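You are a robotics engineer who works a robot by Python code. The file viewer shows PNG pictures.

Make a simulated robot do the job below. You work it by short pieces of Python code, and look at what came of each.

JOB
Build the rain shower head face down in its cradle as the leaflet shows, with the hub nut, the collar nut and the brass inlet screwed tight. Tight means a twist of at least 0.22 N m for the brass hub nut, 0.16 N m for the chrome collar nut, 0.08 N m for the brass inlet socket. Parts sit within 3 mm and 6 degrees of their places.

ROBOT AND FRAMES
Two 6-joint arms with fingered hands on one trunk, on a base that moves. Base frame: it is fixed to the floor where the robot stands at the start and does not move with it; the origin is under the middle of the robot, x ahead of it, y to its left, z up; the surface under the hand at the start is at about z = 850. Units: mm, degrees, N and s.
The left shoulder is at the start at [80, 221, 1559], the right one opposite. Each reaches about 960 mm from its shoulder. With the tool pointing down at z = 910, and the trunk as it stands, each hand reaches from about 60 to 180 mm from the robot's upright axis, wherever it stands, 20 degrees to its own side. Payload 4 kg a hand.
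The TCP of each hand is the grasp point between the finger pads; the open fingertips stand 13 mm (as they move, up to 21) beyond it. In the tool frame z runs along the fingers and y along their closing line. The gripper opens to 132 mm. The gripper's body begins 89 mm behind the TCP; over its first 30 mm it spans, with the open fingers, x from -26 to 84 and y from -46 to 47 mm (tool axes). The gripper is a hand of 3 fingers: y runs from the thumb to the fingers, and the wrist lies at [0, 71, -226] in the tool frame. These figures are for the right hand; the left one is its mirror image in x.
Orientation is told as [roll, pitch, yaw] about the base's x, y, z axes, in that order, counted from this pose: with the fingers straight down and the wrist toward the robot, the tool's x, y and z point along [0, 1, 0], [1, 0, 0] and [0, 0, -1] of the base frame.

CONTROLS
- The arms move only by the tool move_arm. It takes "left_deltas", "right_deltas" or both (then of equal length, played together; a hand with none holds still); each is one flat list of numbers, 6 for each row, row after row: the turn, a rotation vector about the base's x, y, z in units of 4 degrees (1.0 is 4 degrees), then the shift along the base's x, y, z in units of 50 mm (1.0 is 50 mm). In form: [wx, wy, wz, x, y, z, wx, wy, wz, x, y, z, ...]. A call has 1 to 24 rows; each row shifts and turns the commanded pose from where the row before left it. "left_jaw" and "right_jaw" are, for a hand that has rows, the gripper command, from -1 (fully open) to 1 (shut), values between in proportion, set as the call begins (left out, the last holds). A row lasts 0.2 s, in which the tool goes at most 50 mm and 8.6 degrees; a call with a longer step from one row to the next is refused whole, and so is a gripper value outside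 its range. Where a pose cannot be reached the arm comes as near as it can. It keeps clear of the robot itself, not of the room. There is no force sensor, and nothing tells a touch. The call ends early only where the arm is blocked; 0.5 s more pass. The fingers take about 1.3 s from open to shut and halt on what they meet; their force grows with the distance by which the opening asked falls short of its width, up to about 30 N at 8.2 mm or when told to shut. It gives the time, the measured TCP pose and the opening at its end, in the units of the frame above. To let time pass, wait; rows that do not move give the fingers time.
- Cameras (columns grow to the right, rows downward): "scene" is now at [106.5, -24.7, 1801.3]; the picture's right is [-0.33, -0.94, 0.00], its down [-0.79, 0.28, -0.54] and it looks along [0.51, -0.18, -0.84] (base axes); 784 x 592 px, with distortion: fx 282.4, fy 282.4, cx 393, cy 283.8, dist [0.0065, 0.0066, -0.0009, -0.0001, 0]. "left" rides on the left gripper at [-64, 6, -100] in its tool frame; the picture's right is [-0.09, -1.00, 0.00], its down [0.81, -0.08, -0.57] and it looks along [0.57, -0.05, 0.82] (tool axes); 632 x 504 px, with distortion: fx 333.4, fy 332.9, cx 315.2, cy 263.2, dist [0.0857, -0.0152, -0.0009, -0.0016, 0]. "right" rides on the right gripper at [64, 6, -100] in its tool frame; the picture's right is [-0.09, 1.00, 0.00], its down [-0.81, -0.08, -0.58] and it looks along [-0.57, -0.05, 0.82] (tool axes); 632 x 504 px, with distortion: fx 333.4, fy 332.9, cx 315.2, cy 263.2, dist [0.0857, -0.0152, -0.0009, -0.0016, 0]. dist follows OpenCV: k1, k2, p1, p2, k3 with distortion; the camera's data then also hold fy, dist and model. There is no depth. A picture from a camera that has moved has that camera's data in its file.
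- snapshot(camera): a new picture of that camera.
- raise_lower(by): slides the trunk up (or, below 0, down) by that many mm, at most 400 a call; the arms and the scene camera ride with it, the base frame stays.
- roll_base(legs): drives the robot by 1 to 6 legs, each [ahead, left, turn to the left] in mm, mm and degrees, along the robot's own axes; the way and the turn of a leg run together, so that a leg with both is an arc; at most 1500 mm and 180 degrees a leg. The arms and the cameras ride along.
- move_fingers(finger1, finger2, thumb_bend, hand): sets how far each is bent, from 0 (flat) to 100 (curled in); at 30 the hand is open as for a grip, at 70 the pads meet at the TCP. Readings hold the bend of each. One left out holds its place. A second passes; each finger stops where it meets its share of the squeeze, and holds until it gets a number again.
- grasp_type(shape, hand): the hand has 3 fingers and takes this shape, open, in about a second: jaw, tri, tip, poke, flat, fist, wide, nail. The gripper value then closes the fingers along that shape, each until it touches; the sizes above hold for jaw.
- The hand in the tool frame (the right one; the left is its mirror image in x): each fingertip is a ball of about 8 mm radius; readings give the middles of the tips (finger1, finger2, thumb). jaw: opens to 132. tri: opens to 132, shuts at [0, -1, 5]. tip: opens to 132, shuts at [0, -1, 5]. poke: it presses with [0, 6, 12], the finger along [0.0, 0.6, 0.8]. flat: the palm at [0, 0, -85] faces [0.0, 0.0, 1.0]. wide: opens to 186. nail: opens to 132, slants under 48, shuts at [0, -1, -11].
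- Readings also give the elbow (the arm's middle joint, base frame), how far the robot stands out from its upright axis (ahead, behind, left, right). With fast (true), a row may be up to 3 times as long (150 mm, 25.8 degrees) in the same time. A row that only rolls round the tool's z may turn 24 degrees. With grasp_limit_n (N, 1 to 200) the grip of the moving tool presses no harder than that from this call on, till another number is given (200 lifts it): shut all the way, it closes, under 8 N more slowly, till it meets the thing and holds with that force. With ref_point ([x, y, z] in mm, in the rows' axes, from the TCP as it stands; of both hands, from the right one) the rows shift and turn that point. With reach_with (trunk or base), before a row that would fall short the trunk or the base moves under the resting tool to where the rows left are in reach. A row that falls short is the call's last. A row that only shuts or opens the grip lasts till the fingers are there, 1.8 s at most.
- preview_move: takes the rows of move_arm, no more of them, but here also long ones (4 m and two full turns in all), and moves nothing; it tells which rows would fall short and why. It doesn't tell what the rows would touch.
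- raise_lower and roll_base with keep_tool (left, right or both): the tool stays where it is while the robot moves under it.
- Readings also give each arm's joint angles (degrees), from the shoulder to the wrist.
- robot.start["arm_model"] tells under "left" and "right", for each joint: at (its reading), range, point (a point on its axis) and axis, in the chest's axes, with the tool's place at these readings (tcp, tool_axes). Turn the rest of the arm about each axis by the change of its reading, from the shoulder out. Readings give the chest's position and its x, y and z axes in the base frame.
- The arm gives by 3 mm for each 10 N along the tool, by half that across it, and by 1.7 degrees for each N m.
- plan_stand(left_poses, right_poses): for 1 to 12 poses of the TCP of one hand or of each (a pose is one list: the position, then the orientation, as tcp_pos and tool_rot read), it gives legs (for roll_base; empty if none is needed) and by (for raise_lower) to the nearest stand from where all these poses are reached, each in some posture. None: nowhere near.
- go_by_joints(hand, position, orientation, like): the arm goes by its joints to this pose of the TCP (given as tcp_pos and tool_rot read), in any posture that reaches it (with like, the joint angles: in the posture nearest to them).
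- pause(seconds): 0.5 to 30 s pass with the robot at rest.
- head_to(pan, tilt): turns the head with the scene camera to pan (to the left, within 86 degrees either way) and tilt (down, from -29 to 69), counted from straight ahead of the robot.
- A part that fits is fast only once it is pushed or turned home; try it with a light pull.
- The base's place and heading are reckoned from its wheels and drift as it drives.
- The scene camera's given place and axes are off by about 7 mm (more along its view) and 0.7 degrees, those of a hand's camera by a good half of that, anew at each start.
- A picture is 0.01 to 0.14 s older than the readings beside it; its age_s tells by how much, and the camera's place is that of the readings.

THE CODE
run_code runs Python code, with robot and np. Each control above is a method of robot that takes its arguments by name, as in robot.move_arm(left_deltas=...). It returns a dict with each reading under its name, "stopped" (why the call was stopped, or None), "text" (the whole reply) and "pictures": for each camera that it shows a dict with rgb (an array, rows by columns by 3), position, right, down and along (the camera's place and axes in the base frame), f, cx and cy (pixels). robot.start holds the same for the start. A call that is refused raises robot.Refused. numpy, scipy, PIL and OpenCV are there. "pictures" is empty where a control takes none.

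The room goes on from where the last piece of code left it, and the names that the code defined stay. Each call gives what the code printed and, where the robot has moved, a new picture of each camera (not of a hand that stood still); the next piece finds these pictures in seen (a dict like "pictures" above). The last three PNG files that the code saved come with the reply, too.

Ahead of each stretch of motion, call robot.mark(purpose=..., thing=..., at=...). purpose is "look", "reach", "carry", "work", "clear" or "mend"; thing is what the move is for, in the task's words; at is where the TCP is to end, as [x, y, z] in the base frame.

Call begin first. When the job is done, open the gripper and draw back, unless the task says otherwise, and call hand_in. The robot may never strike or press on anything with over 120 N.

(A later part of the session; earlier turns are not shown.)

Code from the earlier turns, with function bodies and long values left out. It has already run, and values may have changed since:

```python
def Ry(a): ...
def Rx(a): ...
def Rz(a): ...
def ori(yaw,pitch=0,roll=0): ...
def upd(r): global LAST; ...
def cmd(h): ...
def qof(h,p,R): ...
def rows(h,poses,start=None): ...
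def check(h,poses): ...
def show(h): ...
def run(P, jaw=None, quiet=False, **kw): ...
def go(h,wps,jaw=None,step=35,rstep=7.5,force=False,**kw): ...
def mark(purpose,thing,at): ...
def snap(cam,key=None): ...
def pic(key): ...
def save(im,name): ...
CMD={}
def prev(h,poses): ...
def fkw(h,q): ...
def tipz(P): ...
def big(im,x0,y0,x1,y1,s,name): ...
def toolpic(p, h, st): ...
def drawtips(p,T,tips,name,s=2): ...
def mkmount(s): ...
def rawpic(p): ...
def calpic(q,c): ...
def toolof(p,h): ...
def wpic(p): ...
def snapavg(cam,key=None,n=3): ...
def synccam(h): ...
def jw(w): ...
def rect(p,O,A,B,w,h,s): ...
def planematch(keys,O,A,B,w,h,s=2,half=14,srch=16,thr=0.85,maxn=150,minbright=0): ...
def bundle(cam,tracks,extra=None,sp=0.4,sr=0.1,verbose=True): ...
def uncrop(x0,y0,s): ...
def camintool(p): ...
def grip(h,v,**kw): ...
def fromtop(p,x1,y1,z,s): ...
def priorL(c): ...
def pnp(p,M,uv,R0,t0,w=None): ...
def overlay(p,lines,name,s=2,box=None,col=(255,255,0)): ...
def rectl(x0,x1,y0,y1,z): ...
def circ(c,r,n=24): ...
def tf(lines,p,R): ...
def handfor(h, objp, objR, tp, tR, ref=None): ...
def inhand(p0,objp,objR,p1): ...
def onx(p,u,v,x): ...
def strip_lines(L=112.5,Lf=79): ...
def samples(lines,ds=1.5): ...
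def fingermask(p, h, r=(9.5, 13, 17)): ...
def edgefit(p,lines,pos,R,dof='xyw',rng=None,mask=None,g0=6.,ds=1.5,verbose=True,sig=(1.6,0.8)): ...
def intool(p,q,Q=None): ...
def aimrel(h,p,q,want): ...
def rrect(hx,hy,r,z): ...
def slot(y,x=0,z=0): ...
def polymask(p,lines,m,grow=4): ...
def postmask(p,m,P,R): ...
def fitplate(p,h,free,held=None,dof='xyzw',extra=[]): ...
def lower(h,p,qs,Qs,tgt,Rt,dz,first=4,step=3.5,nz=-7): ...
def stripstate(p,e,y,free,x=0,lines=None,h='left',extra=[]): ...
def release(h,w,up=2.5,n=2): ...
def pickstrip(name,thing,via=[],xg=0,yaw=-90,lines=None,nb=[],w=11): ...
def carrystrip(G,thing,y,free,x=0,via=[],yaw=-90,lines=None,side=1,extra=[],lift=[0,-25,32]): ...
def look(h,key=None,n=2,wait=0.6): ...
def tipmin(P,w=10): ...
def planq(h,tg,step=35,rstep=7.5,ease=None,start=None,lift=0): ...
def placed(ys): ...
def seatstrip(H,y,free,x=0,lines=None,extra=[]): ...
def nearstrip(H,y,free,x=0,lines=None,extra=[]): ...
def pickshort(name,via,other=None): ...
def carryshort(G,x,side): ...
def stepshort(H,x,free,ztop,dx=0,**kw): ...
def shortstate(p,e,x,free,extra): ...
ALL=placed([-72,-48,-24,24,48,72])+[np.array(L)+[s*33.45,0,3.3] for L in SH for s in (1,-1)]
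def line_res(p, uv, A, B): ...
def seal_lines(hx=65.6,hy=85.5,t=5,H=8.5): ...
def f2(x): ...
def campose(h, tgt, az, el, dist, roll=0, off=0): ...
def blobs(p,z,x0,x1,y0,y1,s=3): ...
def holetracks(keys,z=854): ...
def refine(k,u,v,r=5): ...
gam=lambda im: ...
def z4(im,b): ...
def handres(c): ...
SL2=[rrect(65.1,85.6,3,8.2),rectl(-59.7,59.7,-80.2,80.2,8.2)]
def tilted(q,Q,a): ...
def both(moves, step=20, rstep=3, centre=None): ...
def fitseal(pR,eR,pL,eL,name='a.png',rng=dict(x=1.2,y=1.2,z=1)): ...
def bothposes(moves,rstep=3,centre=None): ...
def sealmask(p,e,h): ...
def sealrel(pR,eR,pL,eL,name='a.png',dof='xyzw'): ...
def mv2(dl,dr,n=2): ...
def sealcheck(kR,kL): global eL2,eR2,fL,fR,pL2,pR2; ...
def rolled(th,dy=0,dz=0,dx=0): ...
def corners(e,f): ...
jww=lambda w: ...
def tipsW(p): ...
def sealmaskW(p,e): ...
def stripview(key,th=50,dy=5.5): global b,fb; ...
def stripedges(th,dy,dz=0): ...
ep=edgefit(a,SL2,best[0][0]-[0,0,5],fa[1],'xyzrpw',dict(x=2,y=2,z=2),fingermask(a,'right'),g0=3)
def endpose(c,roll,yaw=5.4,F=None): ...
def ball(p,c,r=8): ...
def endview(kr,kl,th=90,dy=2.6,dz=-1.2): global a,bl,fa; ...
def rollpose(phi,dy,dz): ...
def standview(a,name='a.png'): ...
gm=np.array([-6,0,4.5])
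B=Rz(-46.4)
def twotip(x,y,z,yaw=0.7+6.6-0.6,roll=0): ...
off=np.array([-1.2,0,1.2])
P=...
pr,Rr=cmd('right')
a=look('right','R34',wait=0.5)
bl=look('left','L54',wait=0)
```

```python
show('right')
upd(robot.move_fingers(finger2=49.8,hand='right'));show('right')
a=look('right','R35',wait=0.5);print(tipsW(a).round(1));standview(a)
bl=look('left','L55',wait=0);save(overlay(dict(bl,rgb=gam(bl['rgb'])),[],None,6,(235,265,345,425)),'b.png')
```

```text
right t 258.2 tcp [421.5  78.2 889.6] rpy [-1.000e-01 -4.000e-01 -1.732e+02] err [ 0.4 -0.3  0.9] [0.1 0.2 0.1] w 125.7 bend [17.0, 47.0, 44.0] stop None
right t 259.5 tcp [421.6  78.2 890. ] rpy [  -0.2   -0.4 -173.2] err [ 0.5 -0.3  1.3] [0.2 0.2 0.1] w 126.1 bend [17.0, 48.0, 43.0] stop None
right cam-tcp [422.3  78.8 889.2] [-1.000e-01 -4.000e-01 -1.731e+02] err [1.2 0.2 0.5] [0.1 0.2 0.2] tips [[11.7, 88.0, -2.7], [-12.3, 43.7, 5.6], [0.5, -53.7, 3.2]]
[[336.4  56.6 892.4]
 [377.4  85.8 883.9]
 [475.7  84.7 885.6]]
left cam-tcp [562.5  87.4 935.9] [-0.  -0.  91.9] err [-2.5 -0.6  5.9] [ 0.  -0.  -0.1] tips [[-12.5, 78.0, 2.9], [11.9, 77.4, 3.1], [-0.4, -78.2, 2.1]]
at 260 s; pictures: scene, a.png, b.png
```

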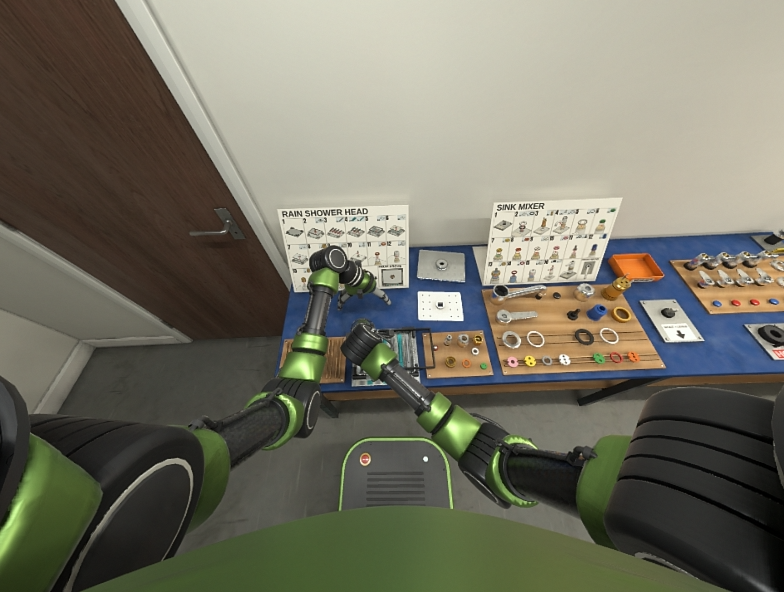

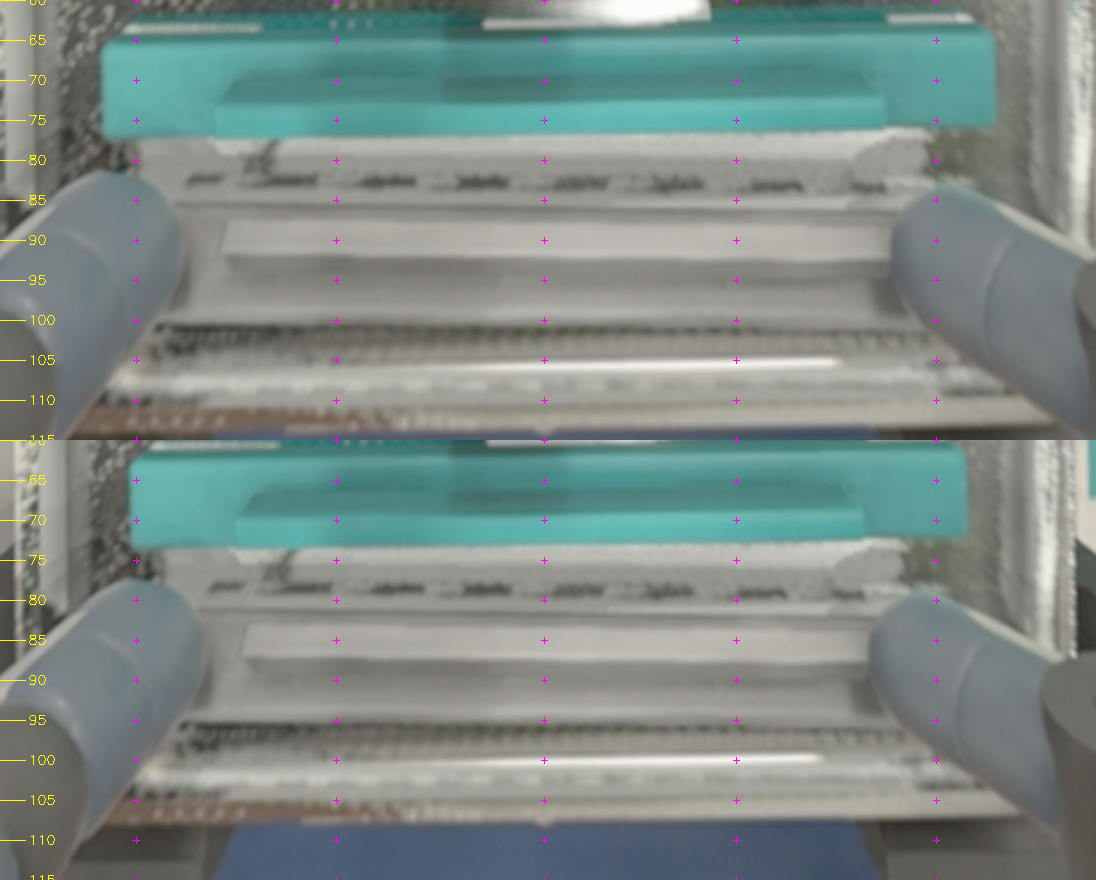

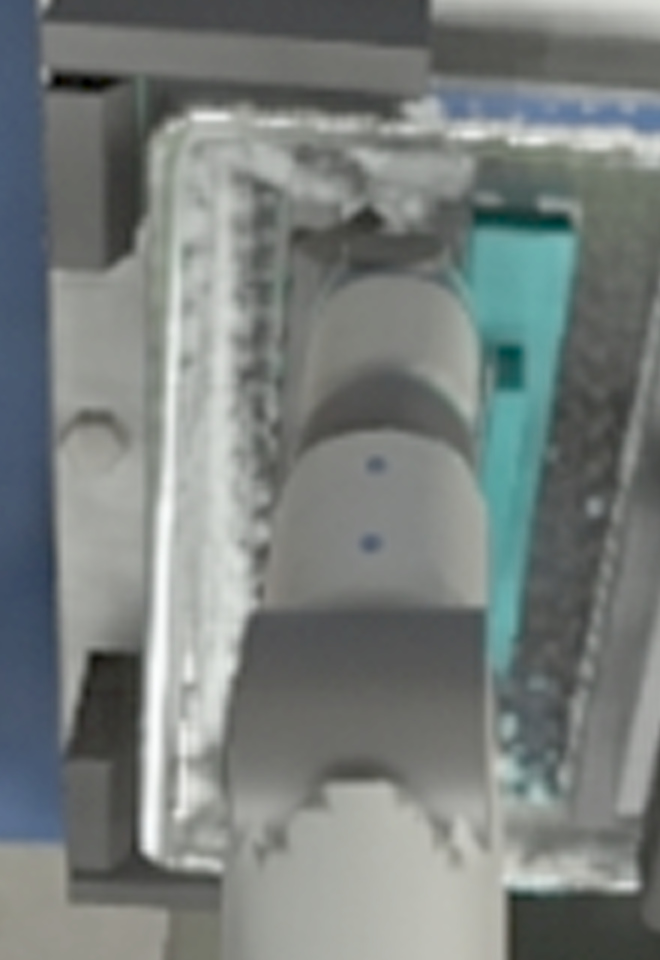

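```python
pr,Rr=cmd('right')
run({'right':[(pr+[0,-0.3,4],Rr),(pr+[0,0,10],Rr)]},quiet=True)
upd(robot.move_fingers(finger2=45,thumb_bend=45,hand='right'))
a=look('right','R36',wait=0);print(tipsW(a).round(1));standview(a)
bl=look('left','L56',wait=0);save(overlay(dict(bl,rgb=gam(bl['rgb'])),[],None,6,(235,265,345,425)),'b.png')
```

```text
right cam-tcp [421.4  78.8 897. ] [-1.000e-01 -4.000e-01 -1.732e+02] err [ 0.2  0.2 -1.7] [0.1 0.2 0.1] tips [[11.7, 88.0, -2.7], [-12.4, 50.2, 5.1], [-0.1, -49.8, 3.9]]
[[335.4  56.7 900.3]
 [370.   85.2 892.3]
 [470.8  84.8 892.8]]
left cam-tcp [562.4  87.5 935.8] [ 0.  -0.  91.9] err [-2.6 -0.5  5.8] [ 0.   0.  -0.1] tips [[-12.5, 78.0, 2.9], [11.9, 77.4, 3.1], [-0.4, -78.2, 2.1]]
at 262 s; pictures: scene, right, a.png, b.png
```

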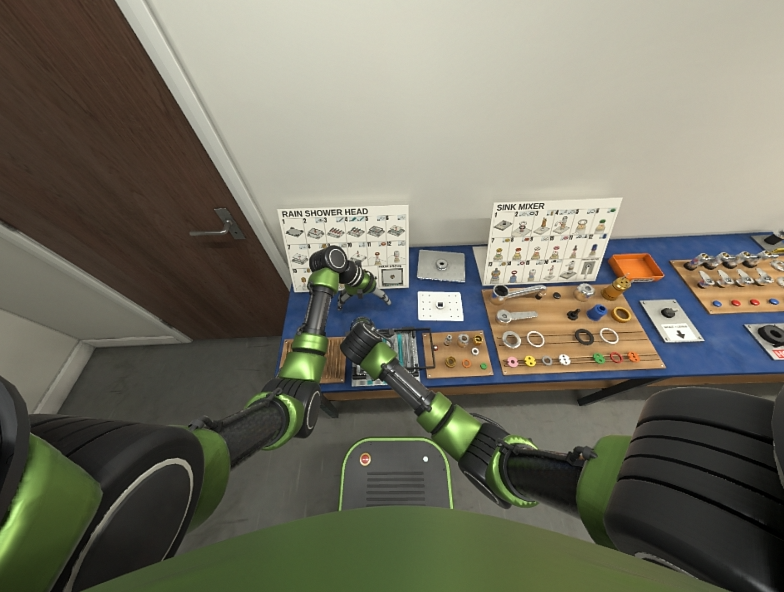

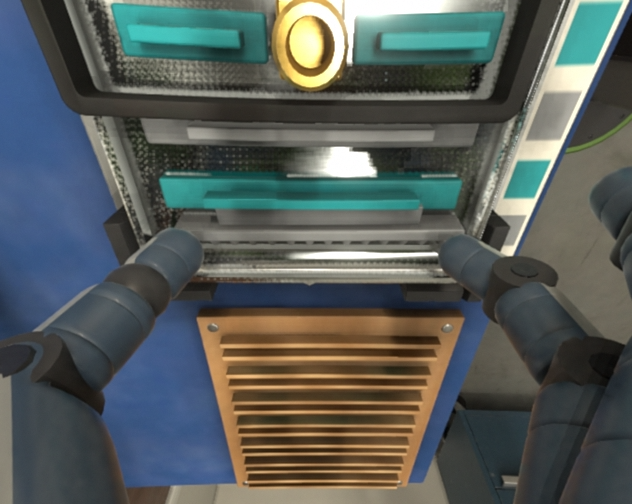

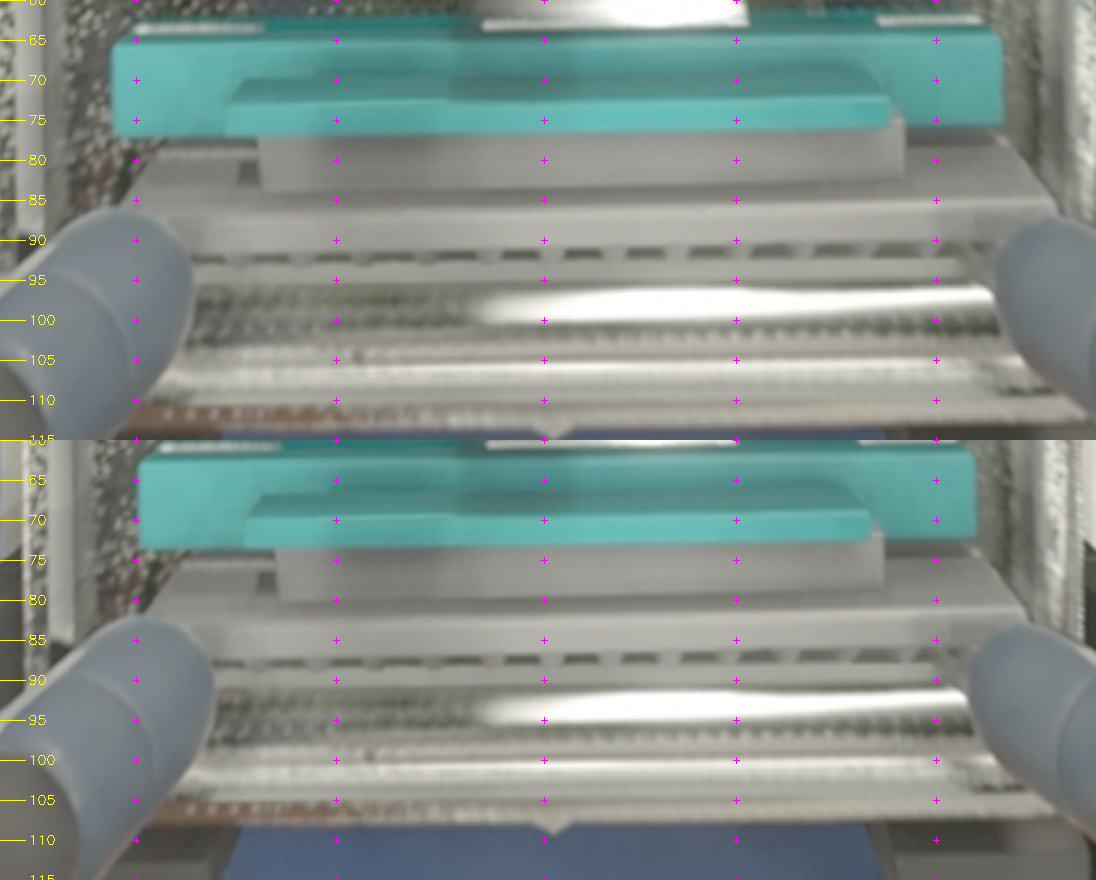

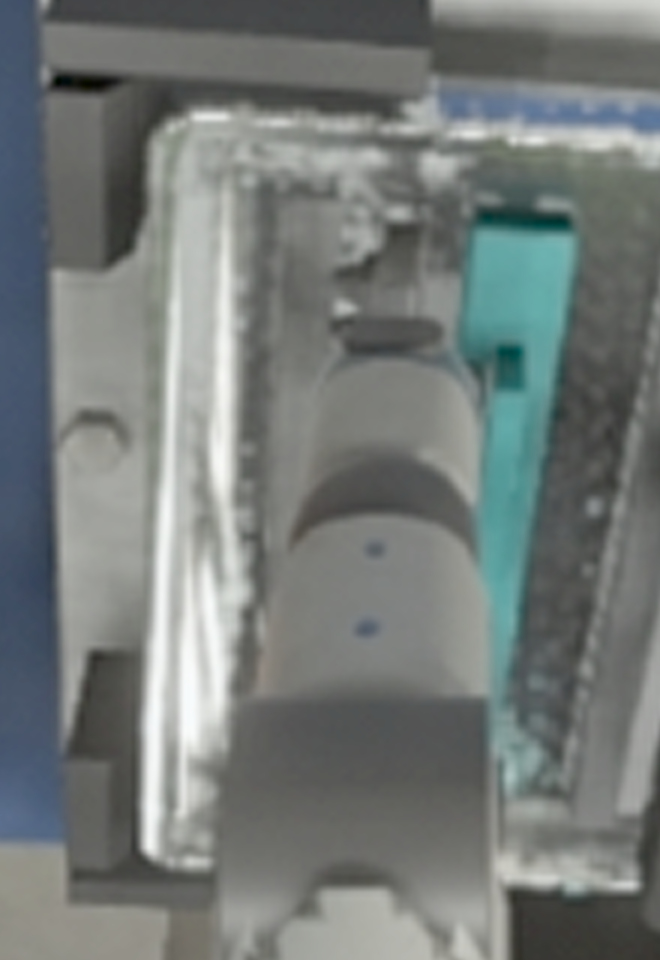

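```python
f2=np.array([-12.2,50.4,5.2])
def fingerpose(x,y,z,pitch):
    R=Ry(-pitch)@ori(180+6.7,0.2)
    return np.array([x,y,z])-R@f2,R
p_,R_=fingerpose(354,83,883.8,6);print((p_+R_@np.array([0,-50,4])).round(1))
off=np.array([-0.6,0,0])
run({'right':[fingerpose(*(np.array([361,84,893])+off),3),fingerpose(*(np.array([353.5,83,891])+off),6.5),fingerpose(*(np.array([353.5,83,887])+off),6.5),fingerpose(*(np.array([353.5,83,883.8])+off),6.5)]})
a=look('right','R37');print(tipsW(a).round(1));standview(a)
```

```text
[454.5  82.6 895.2]
right t 262.9 tcp [403.5  76.7 894. ] rpy [   0.9    5.9 -173.2] err [-0.  -0.1 -0.6] [-0.2  0.3  0. ] w 123.7 bend [17.0, 45.0, 46.0] stop None
right cam-tcp [403.4  76.1 893.8] [   0.8    5.9 -173.2] err [-0.  -0.7 -0.9] [-0.1  0.3  0.1] tips [[11.7, 88.0, -2.7], [-12.1, 49.1, 5.8], [0.3, -50.6, 3.4]]
[[317.6  54.1 887.5]
 [354.1  82.3 882.8]
 [453.8  81.7 895.6]]
at 263 s; pictures: scene, right, a.png
```

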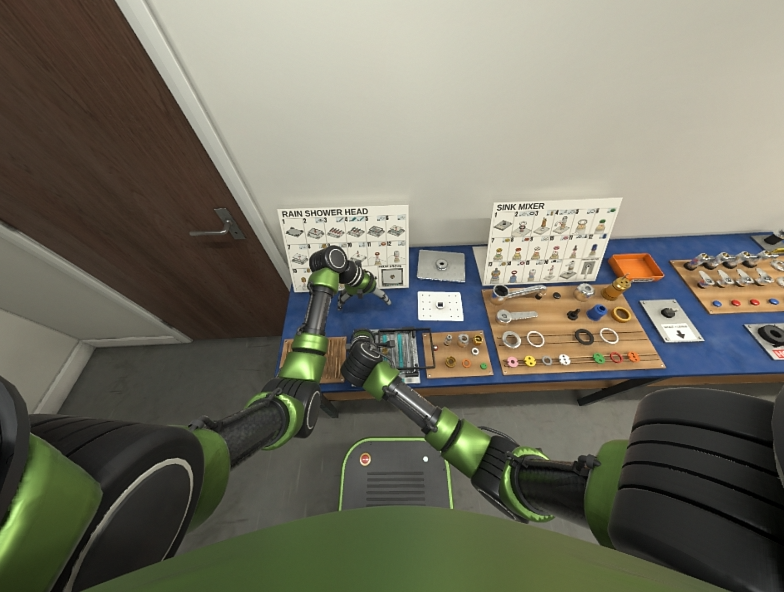

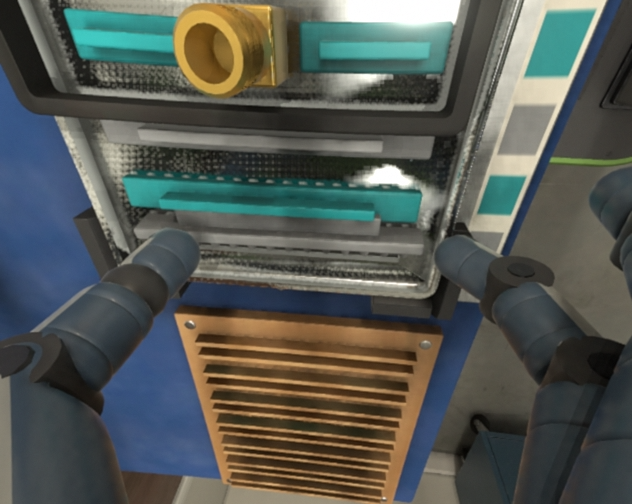

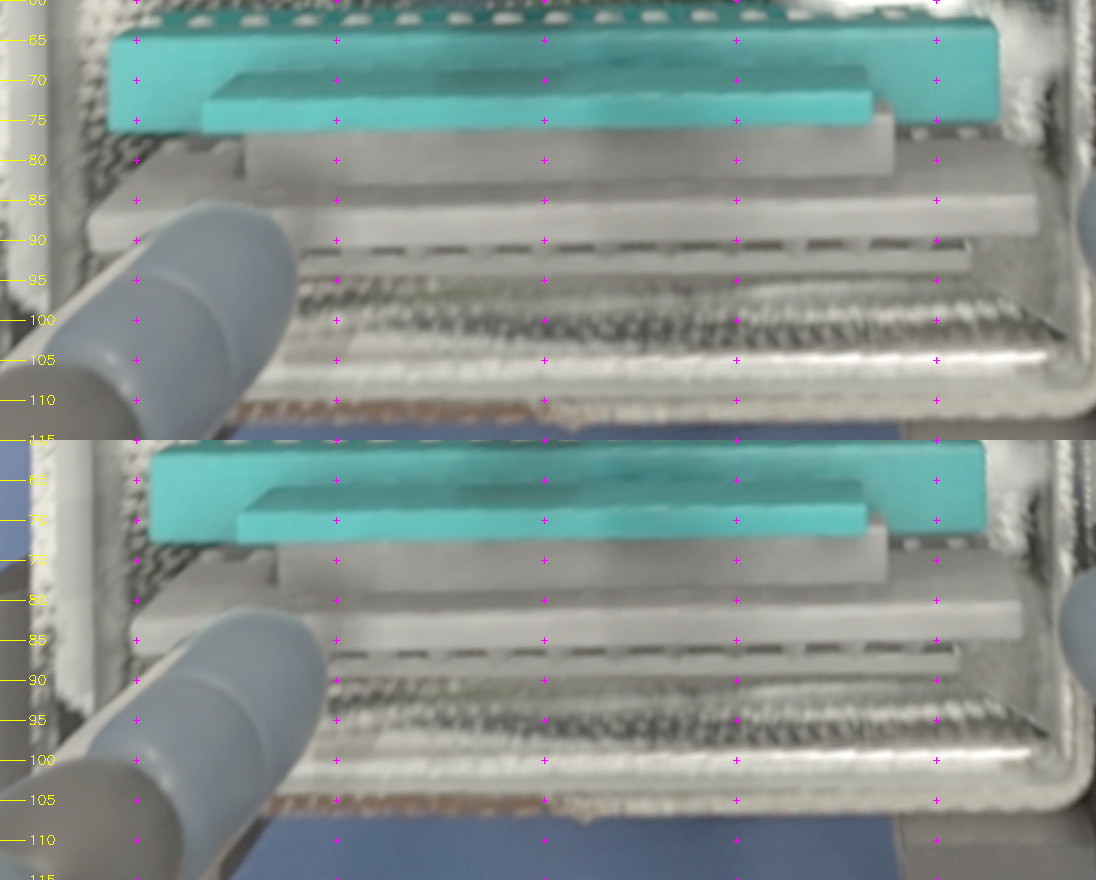

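```python
upd(robot.move_fingers(finger2=50.3,hand='right'))
a=look('right','R38',wait=0.5);print(tipsW(a).round(1));standview(a)
```

```text
right cam-tcp [403.4  76.1 893.9] [   0.8    5.9 -173.2] err [-0.  -0.7 -0.8] [-0.1  0.3  0.1] tips [[11.7, 88.0, -2.7], [-11.1, 42.4, 5.1], [0.3, -50.6, 3.4]]
[[317.6  54.1 887.6]
 [360.8  82.1 884.3]
 [453.8  81.7 895.7]]
at 265 s; pictures: scene, a.png
```

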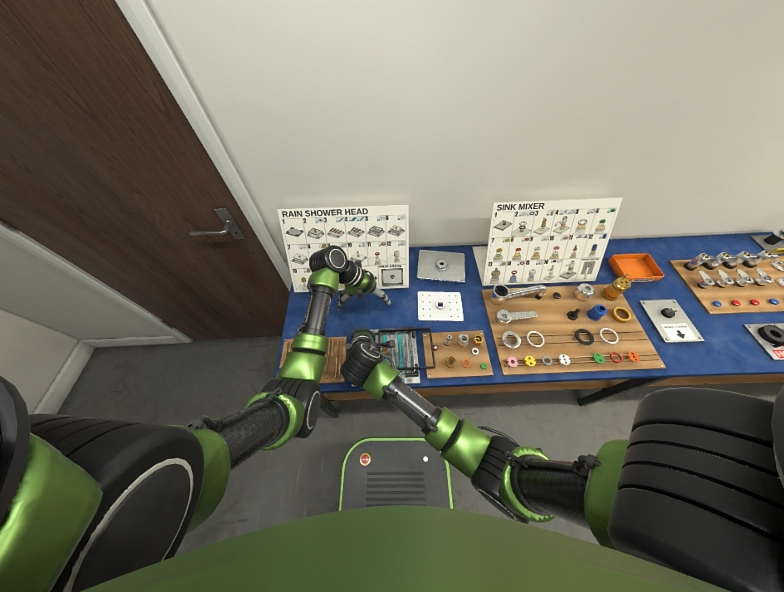

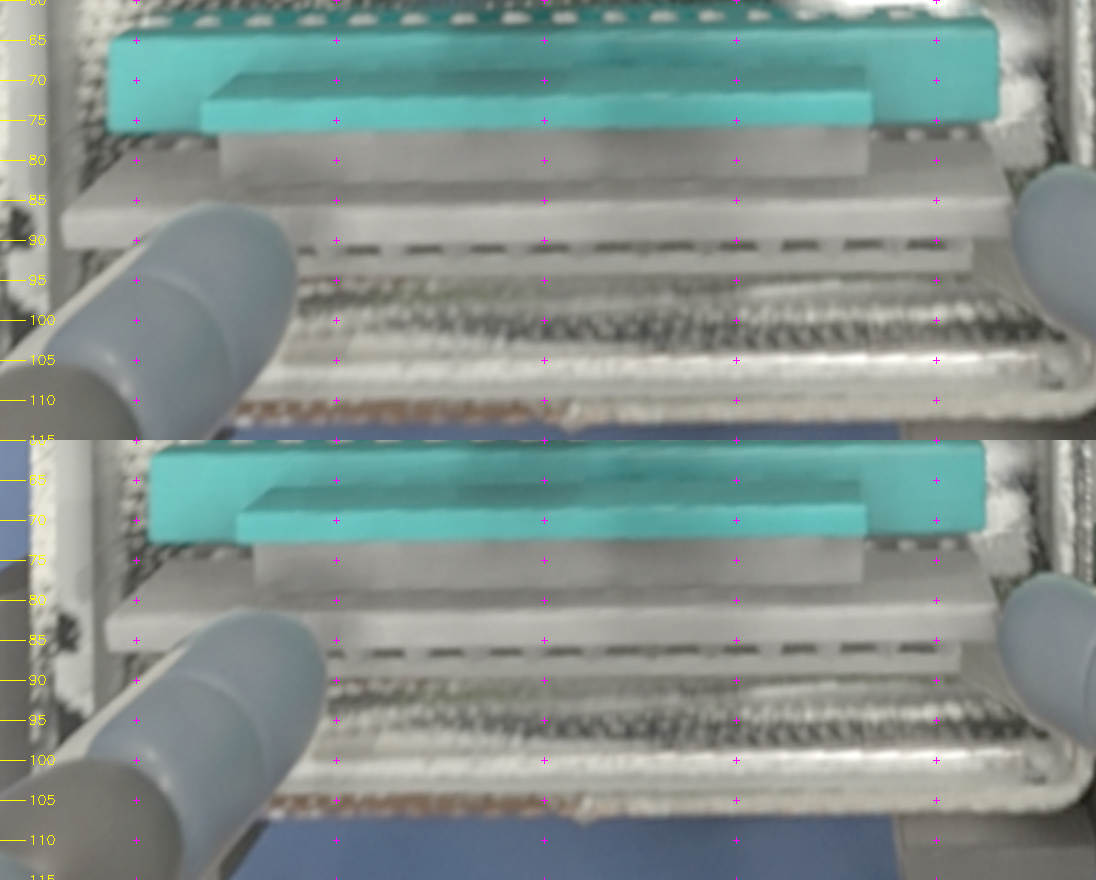

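```python
upd(robot.move_fingers(finger2=44.3,hand='right'))
pr,Rr=cmd('right')
off=np.array([-0.6,0.2,0.3])
tw=lambda x,y,z:twotip(*(np.array([x,y,z])+off),yaw=7.5)
P=[(pr+[0,0,5],Rr),(pr+[3,-2,9],Ry(2.5)@Rr),tw(416,75,894),tw(422.7,71.5,891),tw(422.7,71.5,886),tw(422.7,71.5,883.5)]
run({'right':P})
a=look('right','R39');T=tipsW(a);print(T.round(1));standview(a)
```

```text
right t 267.3 tcp [422.2  65.4 887.8] rpy [-1.000e-01 -3.000e-01 -1.725e+02] err [-0.7 -0.3 -0.5] [ 0.1  0.1 -0. ] w 123.7 bend [17.0, 44.0, 46.0] stop None
right cam-tcp [422.1  64.3 887. ] [   0.    -0.4 -172.7] err [-0.8 -1.4 -1.3] [-0.1  0.2 -0.2] tips [[11.7, 88.0, -2.7], [-11.6, 51.2, 5.2], [0.3, -50.6, 3.4]]
[[336.3  41.5 890.2]
 [369.8  69.3 882.1]
 [472.3  70.5 883.2]]
at 268 s; pictures: scene, right, a.png
```

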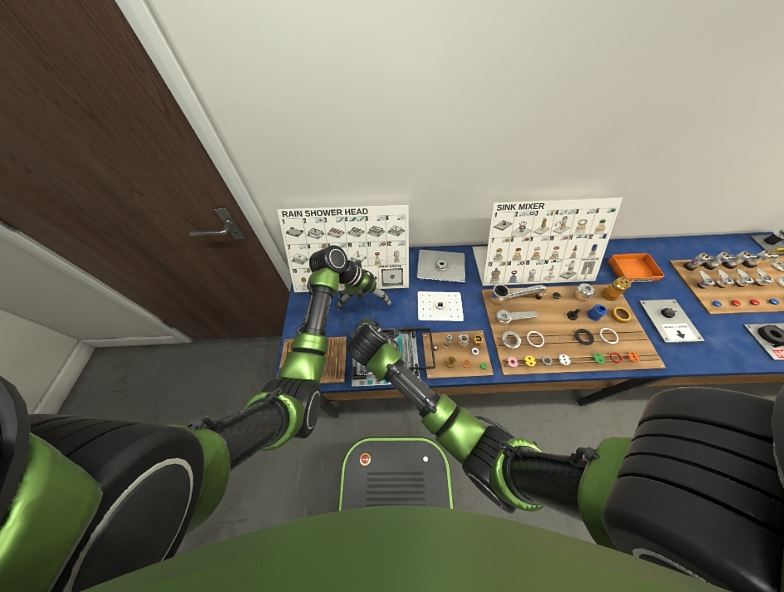

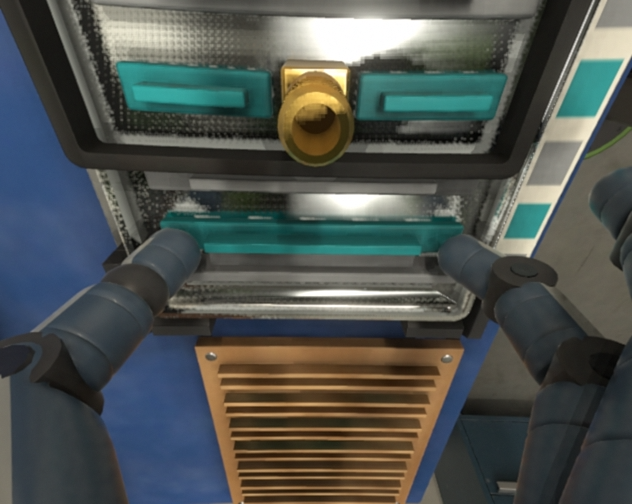

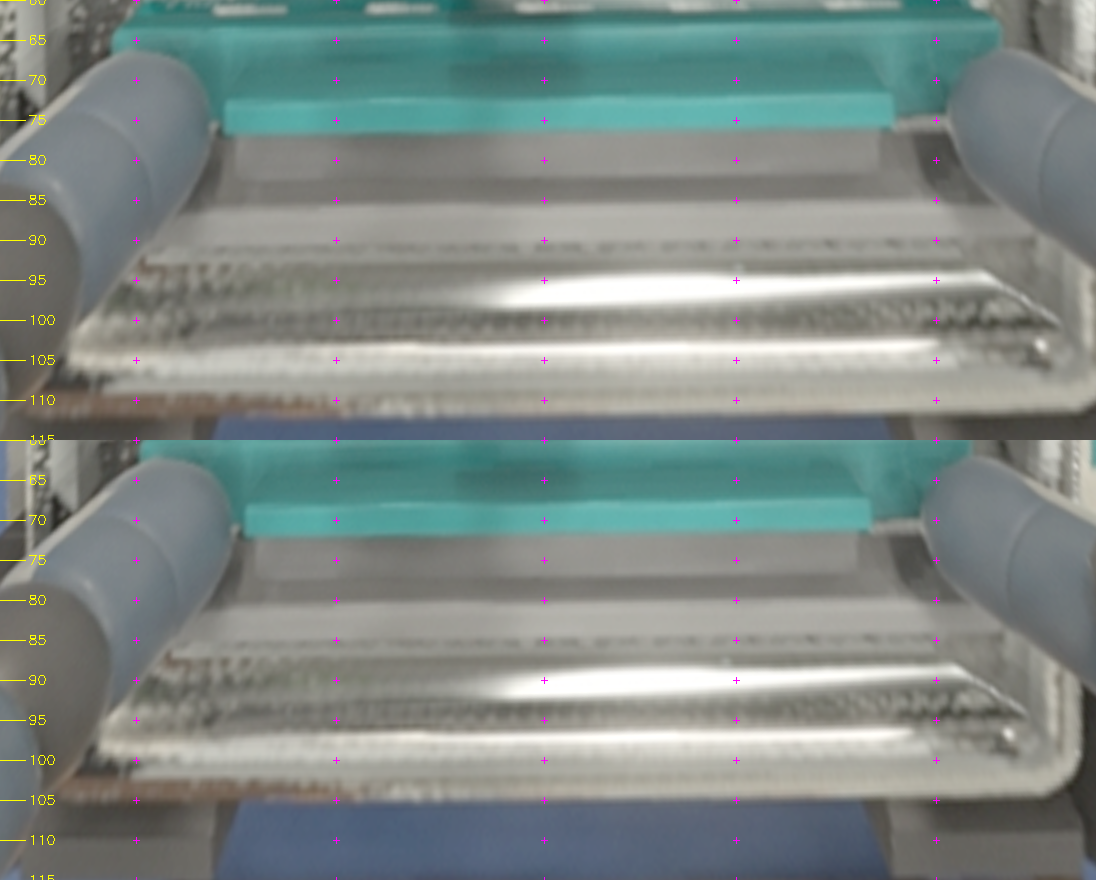

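```python
pr,Rr=cmd('right')
run({'right':[(pr+[0,5.5,0.3],Rr),(pr+[0,11,0.6],Rr)]})
a=look('right','R40');print(tipsW(a).round(1));standview(a)
bl=look('left','L57',wait=0);save(overlay(dict(bl,rgb=gam(bl['rgb'])),[],None,6,(235,265,345,425)),'b.png')
```

```text
right t 268.8 tcp [422.9  75.9 889.2] rpy [-1.000e-01 -3.000e-01 -1.725e+02] err [-0.  -0.8  0.3] [ 0.1  0.1 -0. ] w 123.7 bend [17.0, 44.0, 46.0] stop None
right cam-tcp [423.8  75.3 889.3] [-1.000e-01 -3.000e-01 -1.726e+02] err [ 0.9 -1.5  0.4] [ 0.   0.1 -0.1] tips [[11.7, 88.0, -2.7], [-11.6, 51.2, 5.2], [0.3, -50.6, 3.4]]
[[338.1  52.3 892.5]
 [371.5  80.1 884.4]
 [474.   81.5 885.7]]
left cam-tcp [562.4  87.5 935.8] [ 0.  -0.  91.9] err [-2.6 -0.5  5.8] [ 0.   0.  -0.1] tips [[-12.5, 78.0, 2.9], [11.9, 77.4, 3.1], [-0.4, -78.2, 2.1]]
at 269 s; pictures: scene, right, a.png, b.png
```

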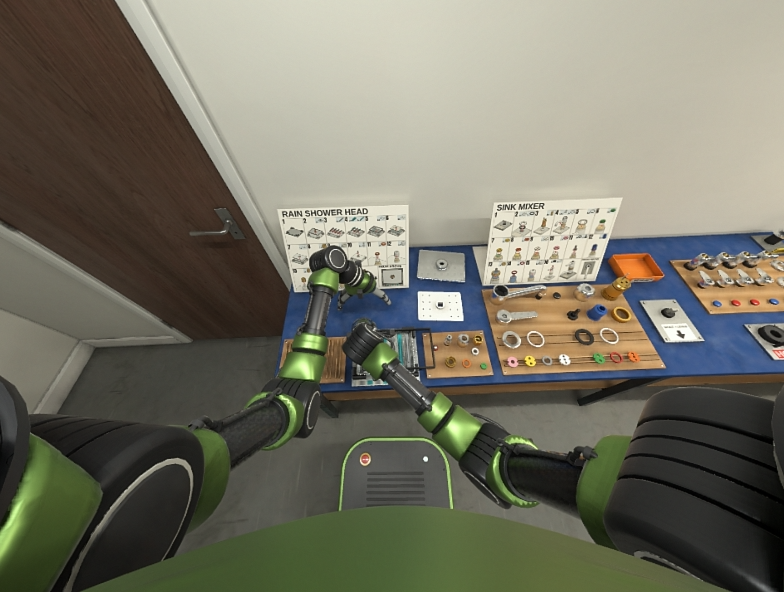

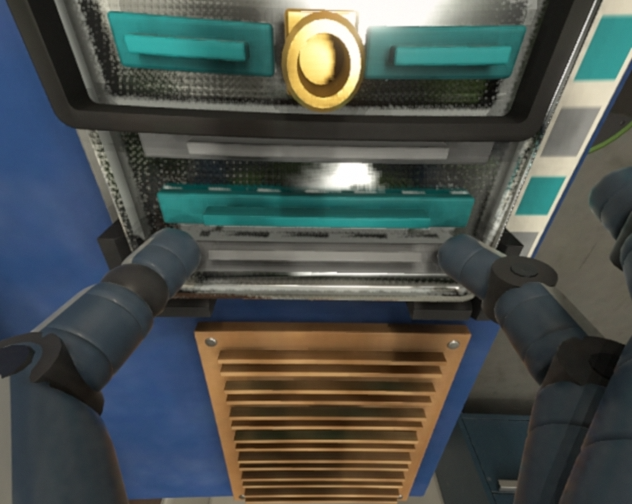

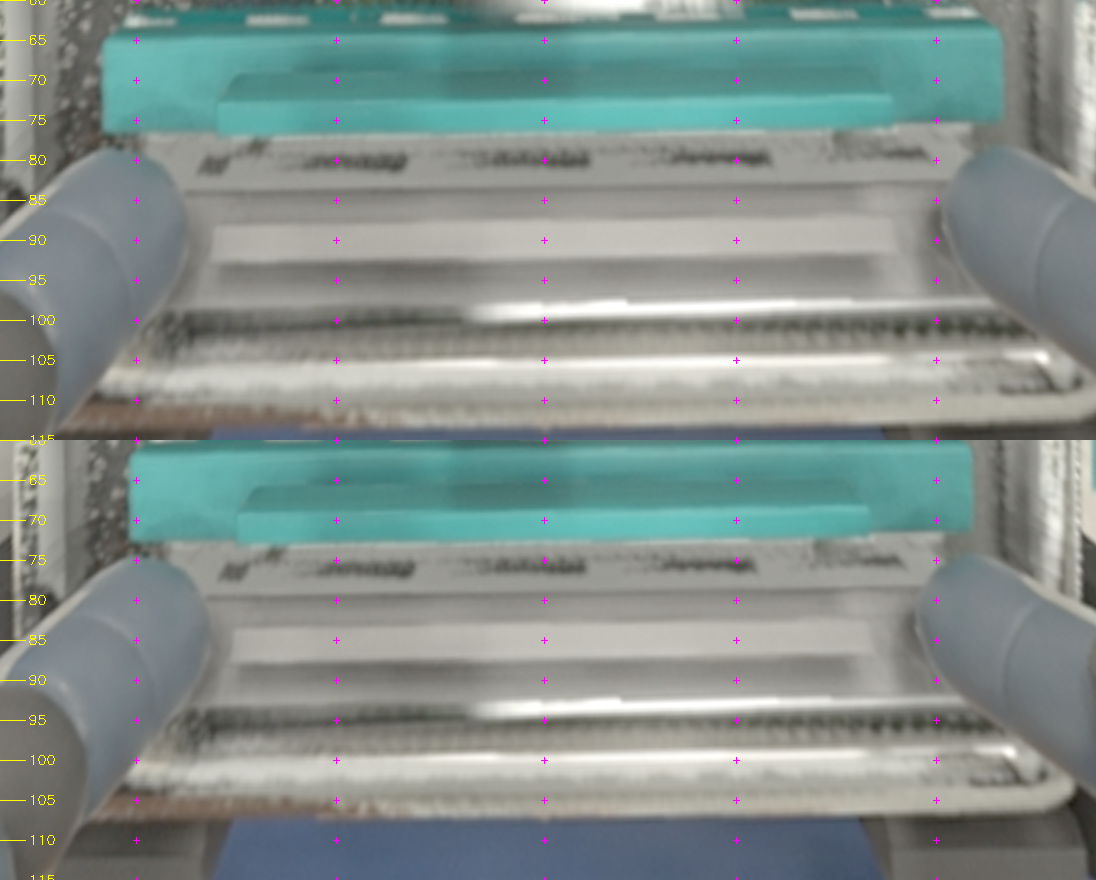

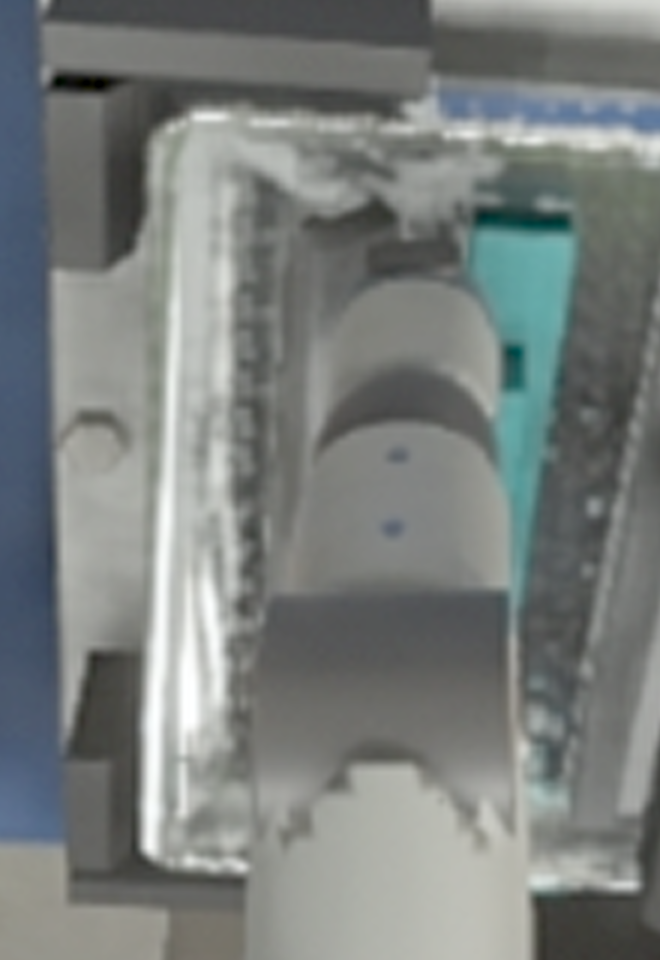

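```python
pr,Rr=cmd('right')
run({'right':[(pr+[0,3,0],Rr),(pr+[0,6,-0.4],Rr),(pr+[0,9,-1.2],Rr),(pr+[0,12,-2.2],Rr)]})
a=look('right','R41');print(tipsW(a).round(1));standview(a)
bl=look('left','L58',wait=0);save(overlay(dict(bl,rgb=gam(bl['rgb'])),[],None,6,(235,265,345,425)),'b.png')
```

```text
right t 270.5 tcp [424.5  87.3 888. ] rpy [   0.    -0.3 -172.5] err [ 1.6 -1.4  1.3] [-0.   0.1  0. ] w 123.7 bend [17.0, 44.0, 46.0] stop None
right cam-tcp [423.2  86.8 886.5] [  -0.    -0.4 -172.6] err [ 0.3 -1.9 -0.2] [-0.   0.2 -0.1] tips [[11.7, 88.0, -2.7], [-11.6, 51.2, 5.2], [0.3, -50.6, 3.4]]
[[337.5  63.9 889.8]
 [370.9  91.8 881.6]
 [473.4  93.  882.7]]
left cam-tcp [562.5  87.5 935.8] [ 0.  -0.  91.9] err [-2.5 -0.5  5.8] [ 0.   0.  -0.1] tips [[-12.5, 78.0, 2.9], [11.9, 77.4, 3.1], [-0.4, -78.2, 2.1]]
at 271 s; pictures: scene, right, a.png, b.png
```

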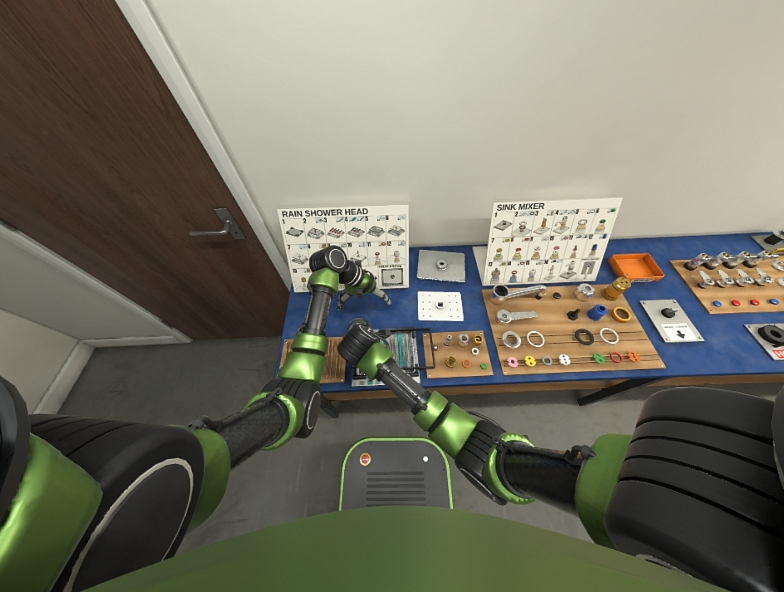

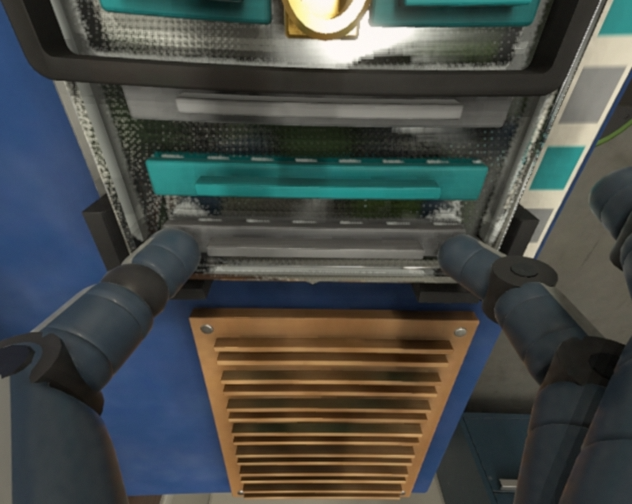

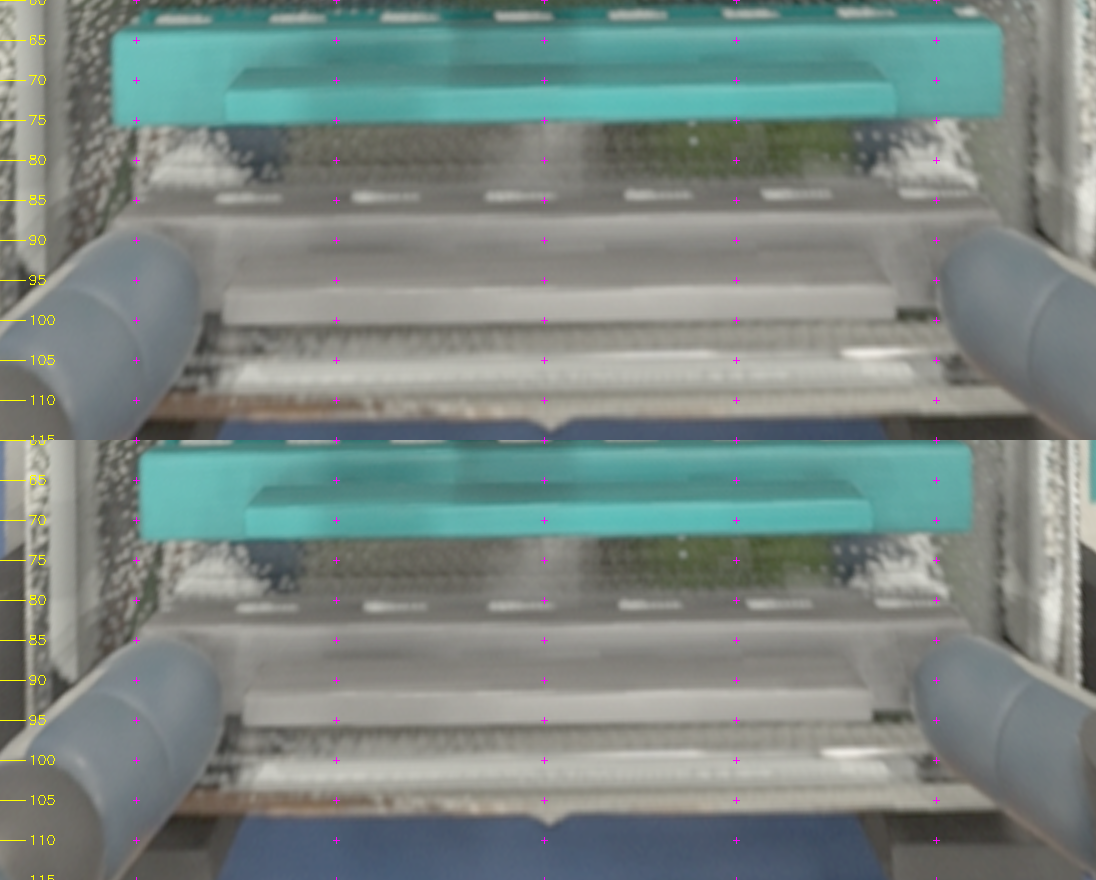

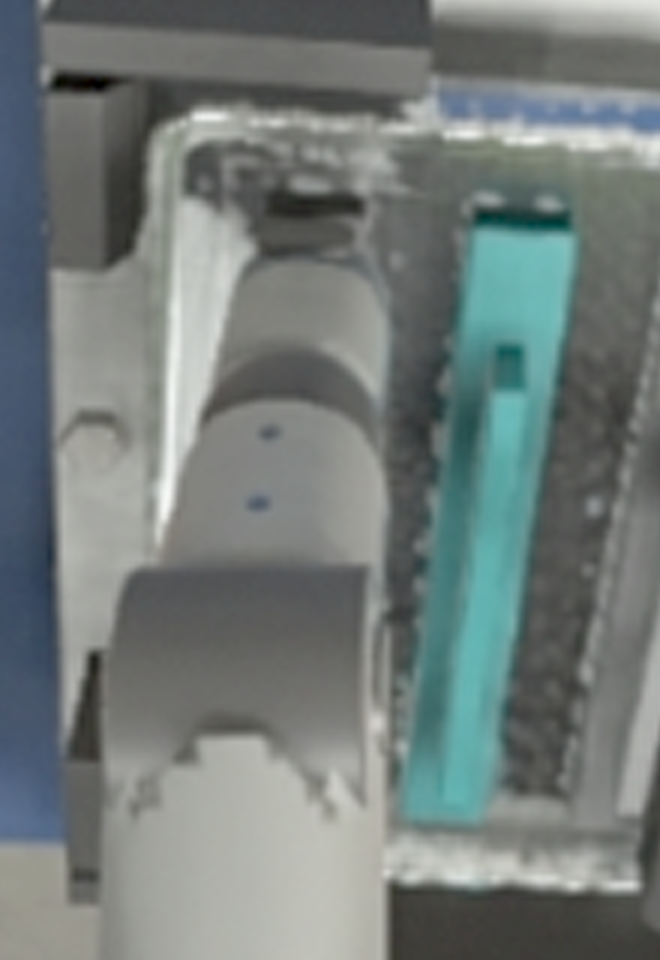

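```python
ALL2=[np.array(L,float)*[0.992,1,1]+[0,0,1.2] for L in ALL]
pr,Rr=cmd('right')
run({'right':[(pr+[0,0,5],Rr),(pr+[0,-2,16],Rr)]},quiet=True)
Rg=ori(180.4,0.3);sc=np.array([428.6,-45.3,889.3])
mark('reach','black seal frame',sc)
go('right',[(np.array([425,40,908.]),ori(184,0.3),25,5),(sc+[0,12,16],Rg,25,5),(sc+[0,0,8],Rg,10,5),(sc,Rg,5,5)],jaw=jww(150))
a=look('right','R42');bl=look('left','L59',wait=0)
ep=edgefit(a,SL2,ep[0]-[0,0,2],ep[1],'xyw',dict(x=2.5,y=2.5),fingermask(a,'right'),g0=3)
ep=edgefit(a,SL2,ep[0],ep[1],'xyzrpw',dict(x=1,y=1,z=1.5),fingermask(a,'right'),g0=3);print(intool(a,ep[0]+[0,0,8.2]).round(1))
save(overlay(dict(a,rgb=gam(a['rgb'])),tf(SL2,*ep),None,2),'a.png')
big(gam(bl['rgb']),235,265,520,430,4.5,'b.png')
```

```text
right t 274.1 tcp [428.1 -46.2 889.7] rpy [-1.000e-01 -7.000e-01 -1.797e+02] err [-0.5 -0.9  0.4] [ 0.1  0.4 -0.1] w 149.3 bend [22.0, 22.0, 31.0] stop None
right cam-tcp [428.  -46.3 888.2] [-1.000e-01 -7.000e-01 -1.797e+02] err [-0.6 -1.  -1.1] [ 0.1  0.4 -0.1] tips [[11.6, 83.2, 0.8], [-11.9, 83.6, 0.2], [-0.2, -83.2, -0.7]]
left cam-tcp [562.4  87.2 935.8] [ 0.  -0.1 91.9] err [-2.6 -0.8  5.8] [ 0.1  0.  -0.1] tips [[-12.5, 78.0, 2.9], [11.9, 77.4, 3.1], [-0.4, -78.2, 2.1]]
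fit [428.8 -46.2 877.3] [-0.1  0.1  0.3] shift [-0.1 -0.9  0.2] score 0.75 n 551
fit [428.9 -45.9 876.9] [-0.  -0.   0.4] shift [ 0.1  0.3 -0.4  0.1 -0.1  0.1] score 0.76 n 547
[-0.4 -0.9  3.1]
at 275 s; pictures: scene, right, a.png, b.png
```

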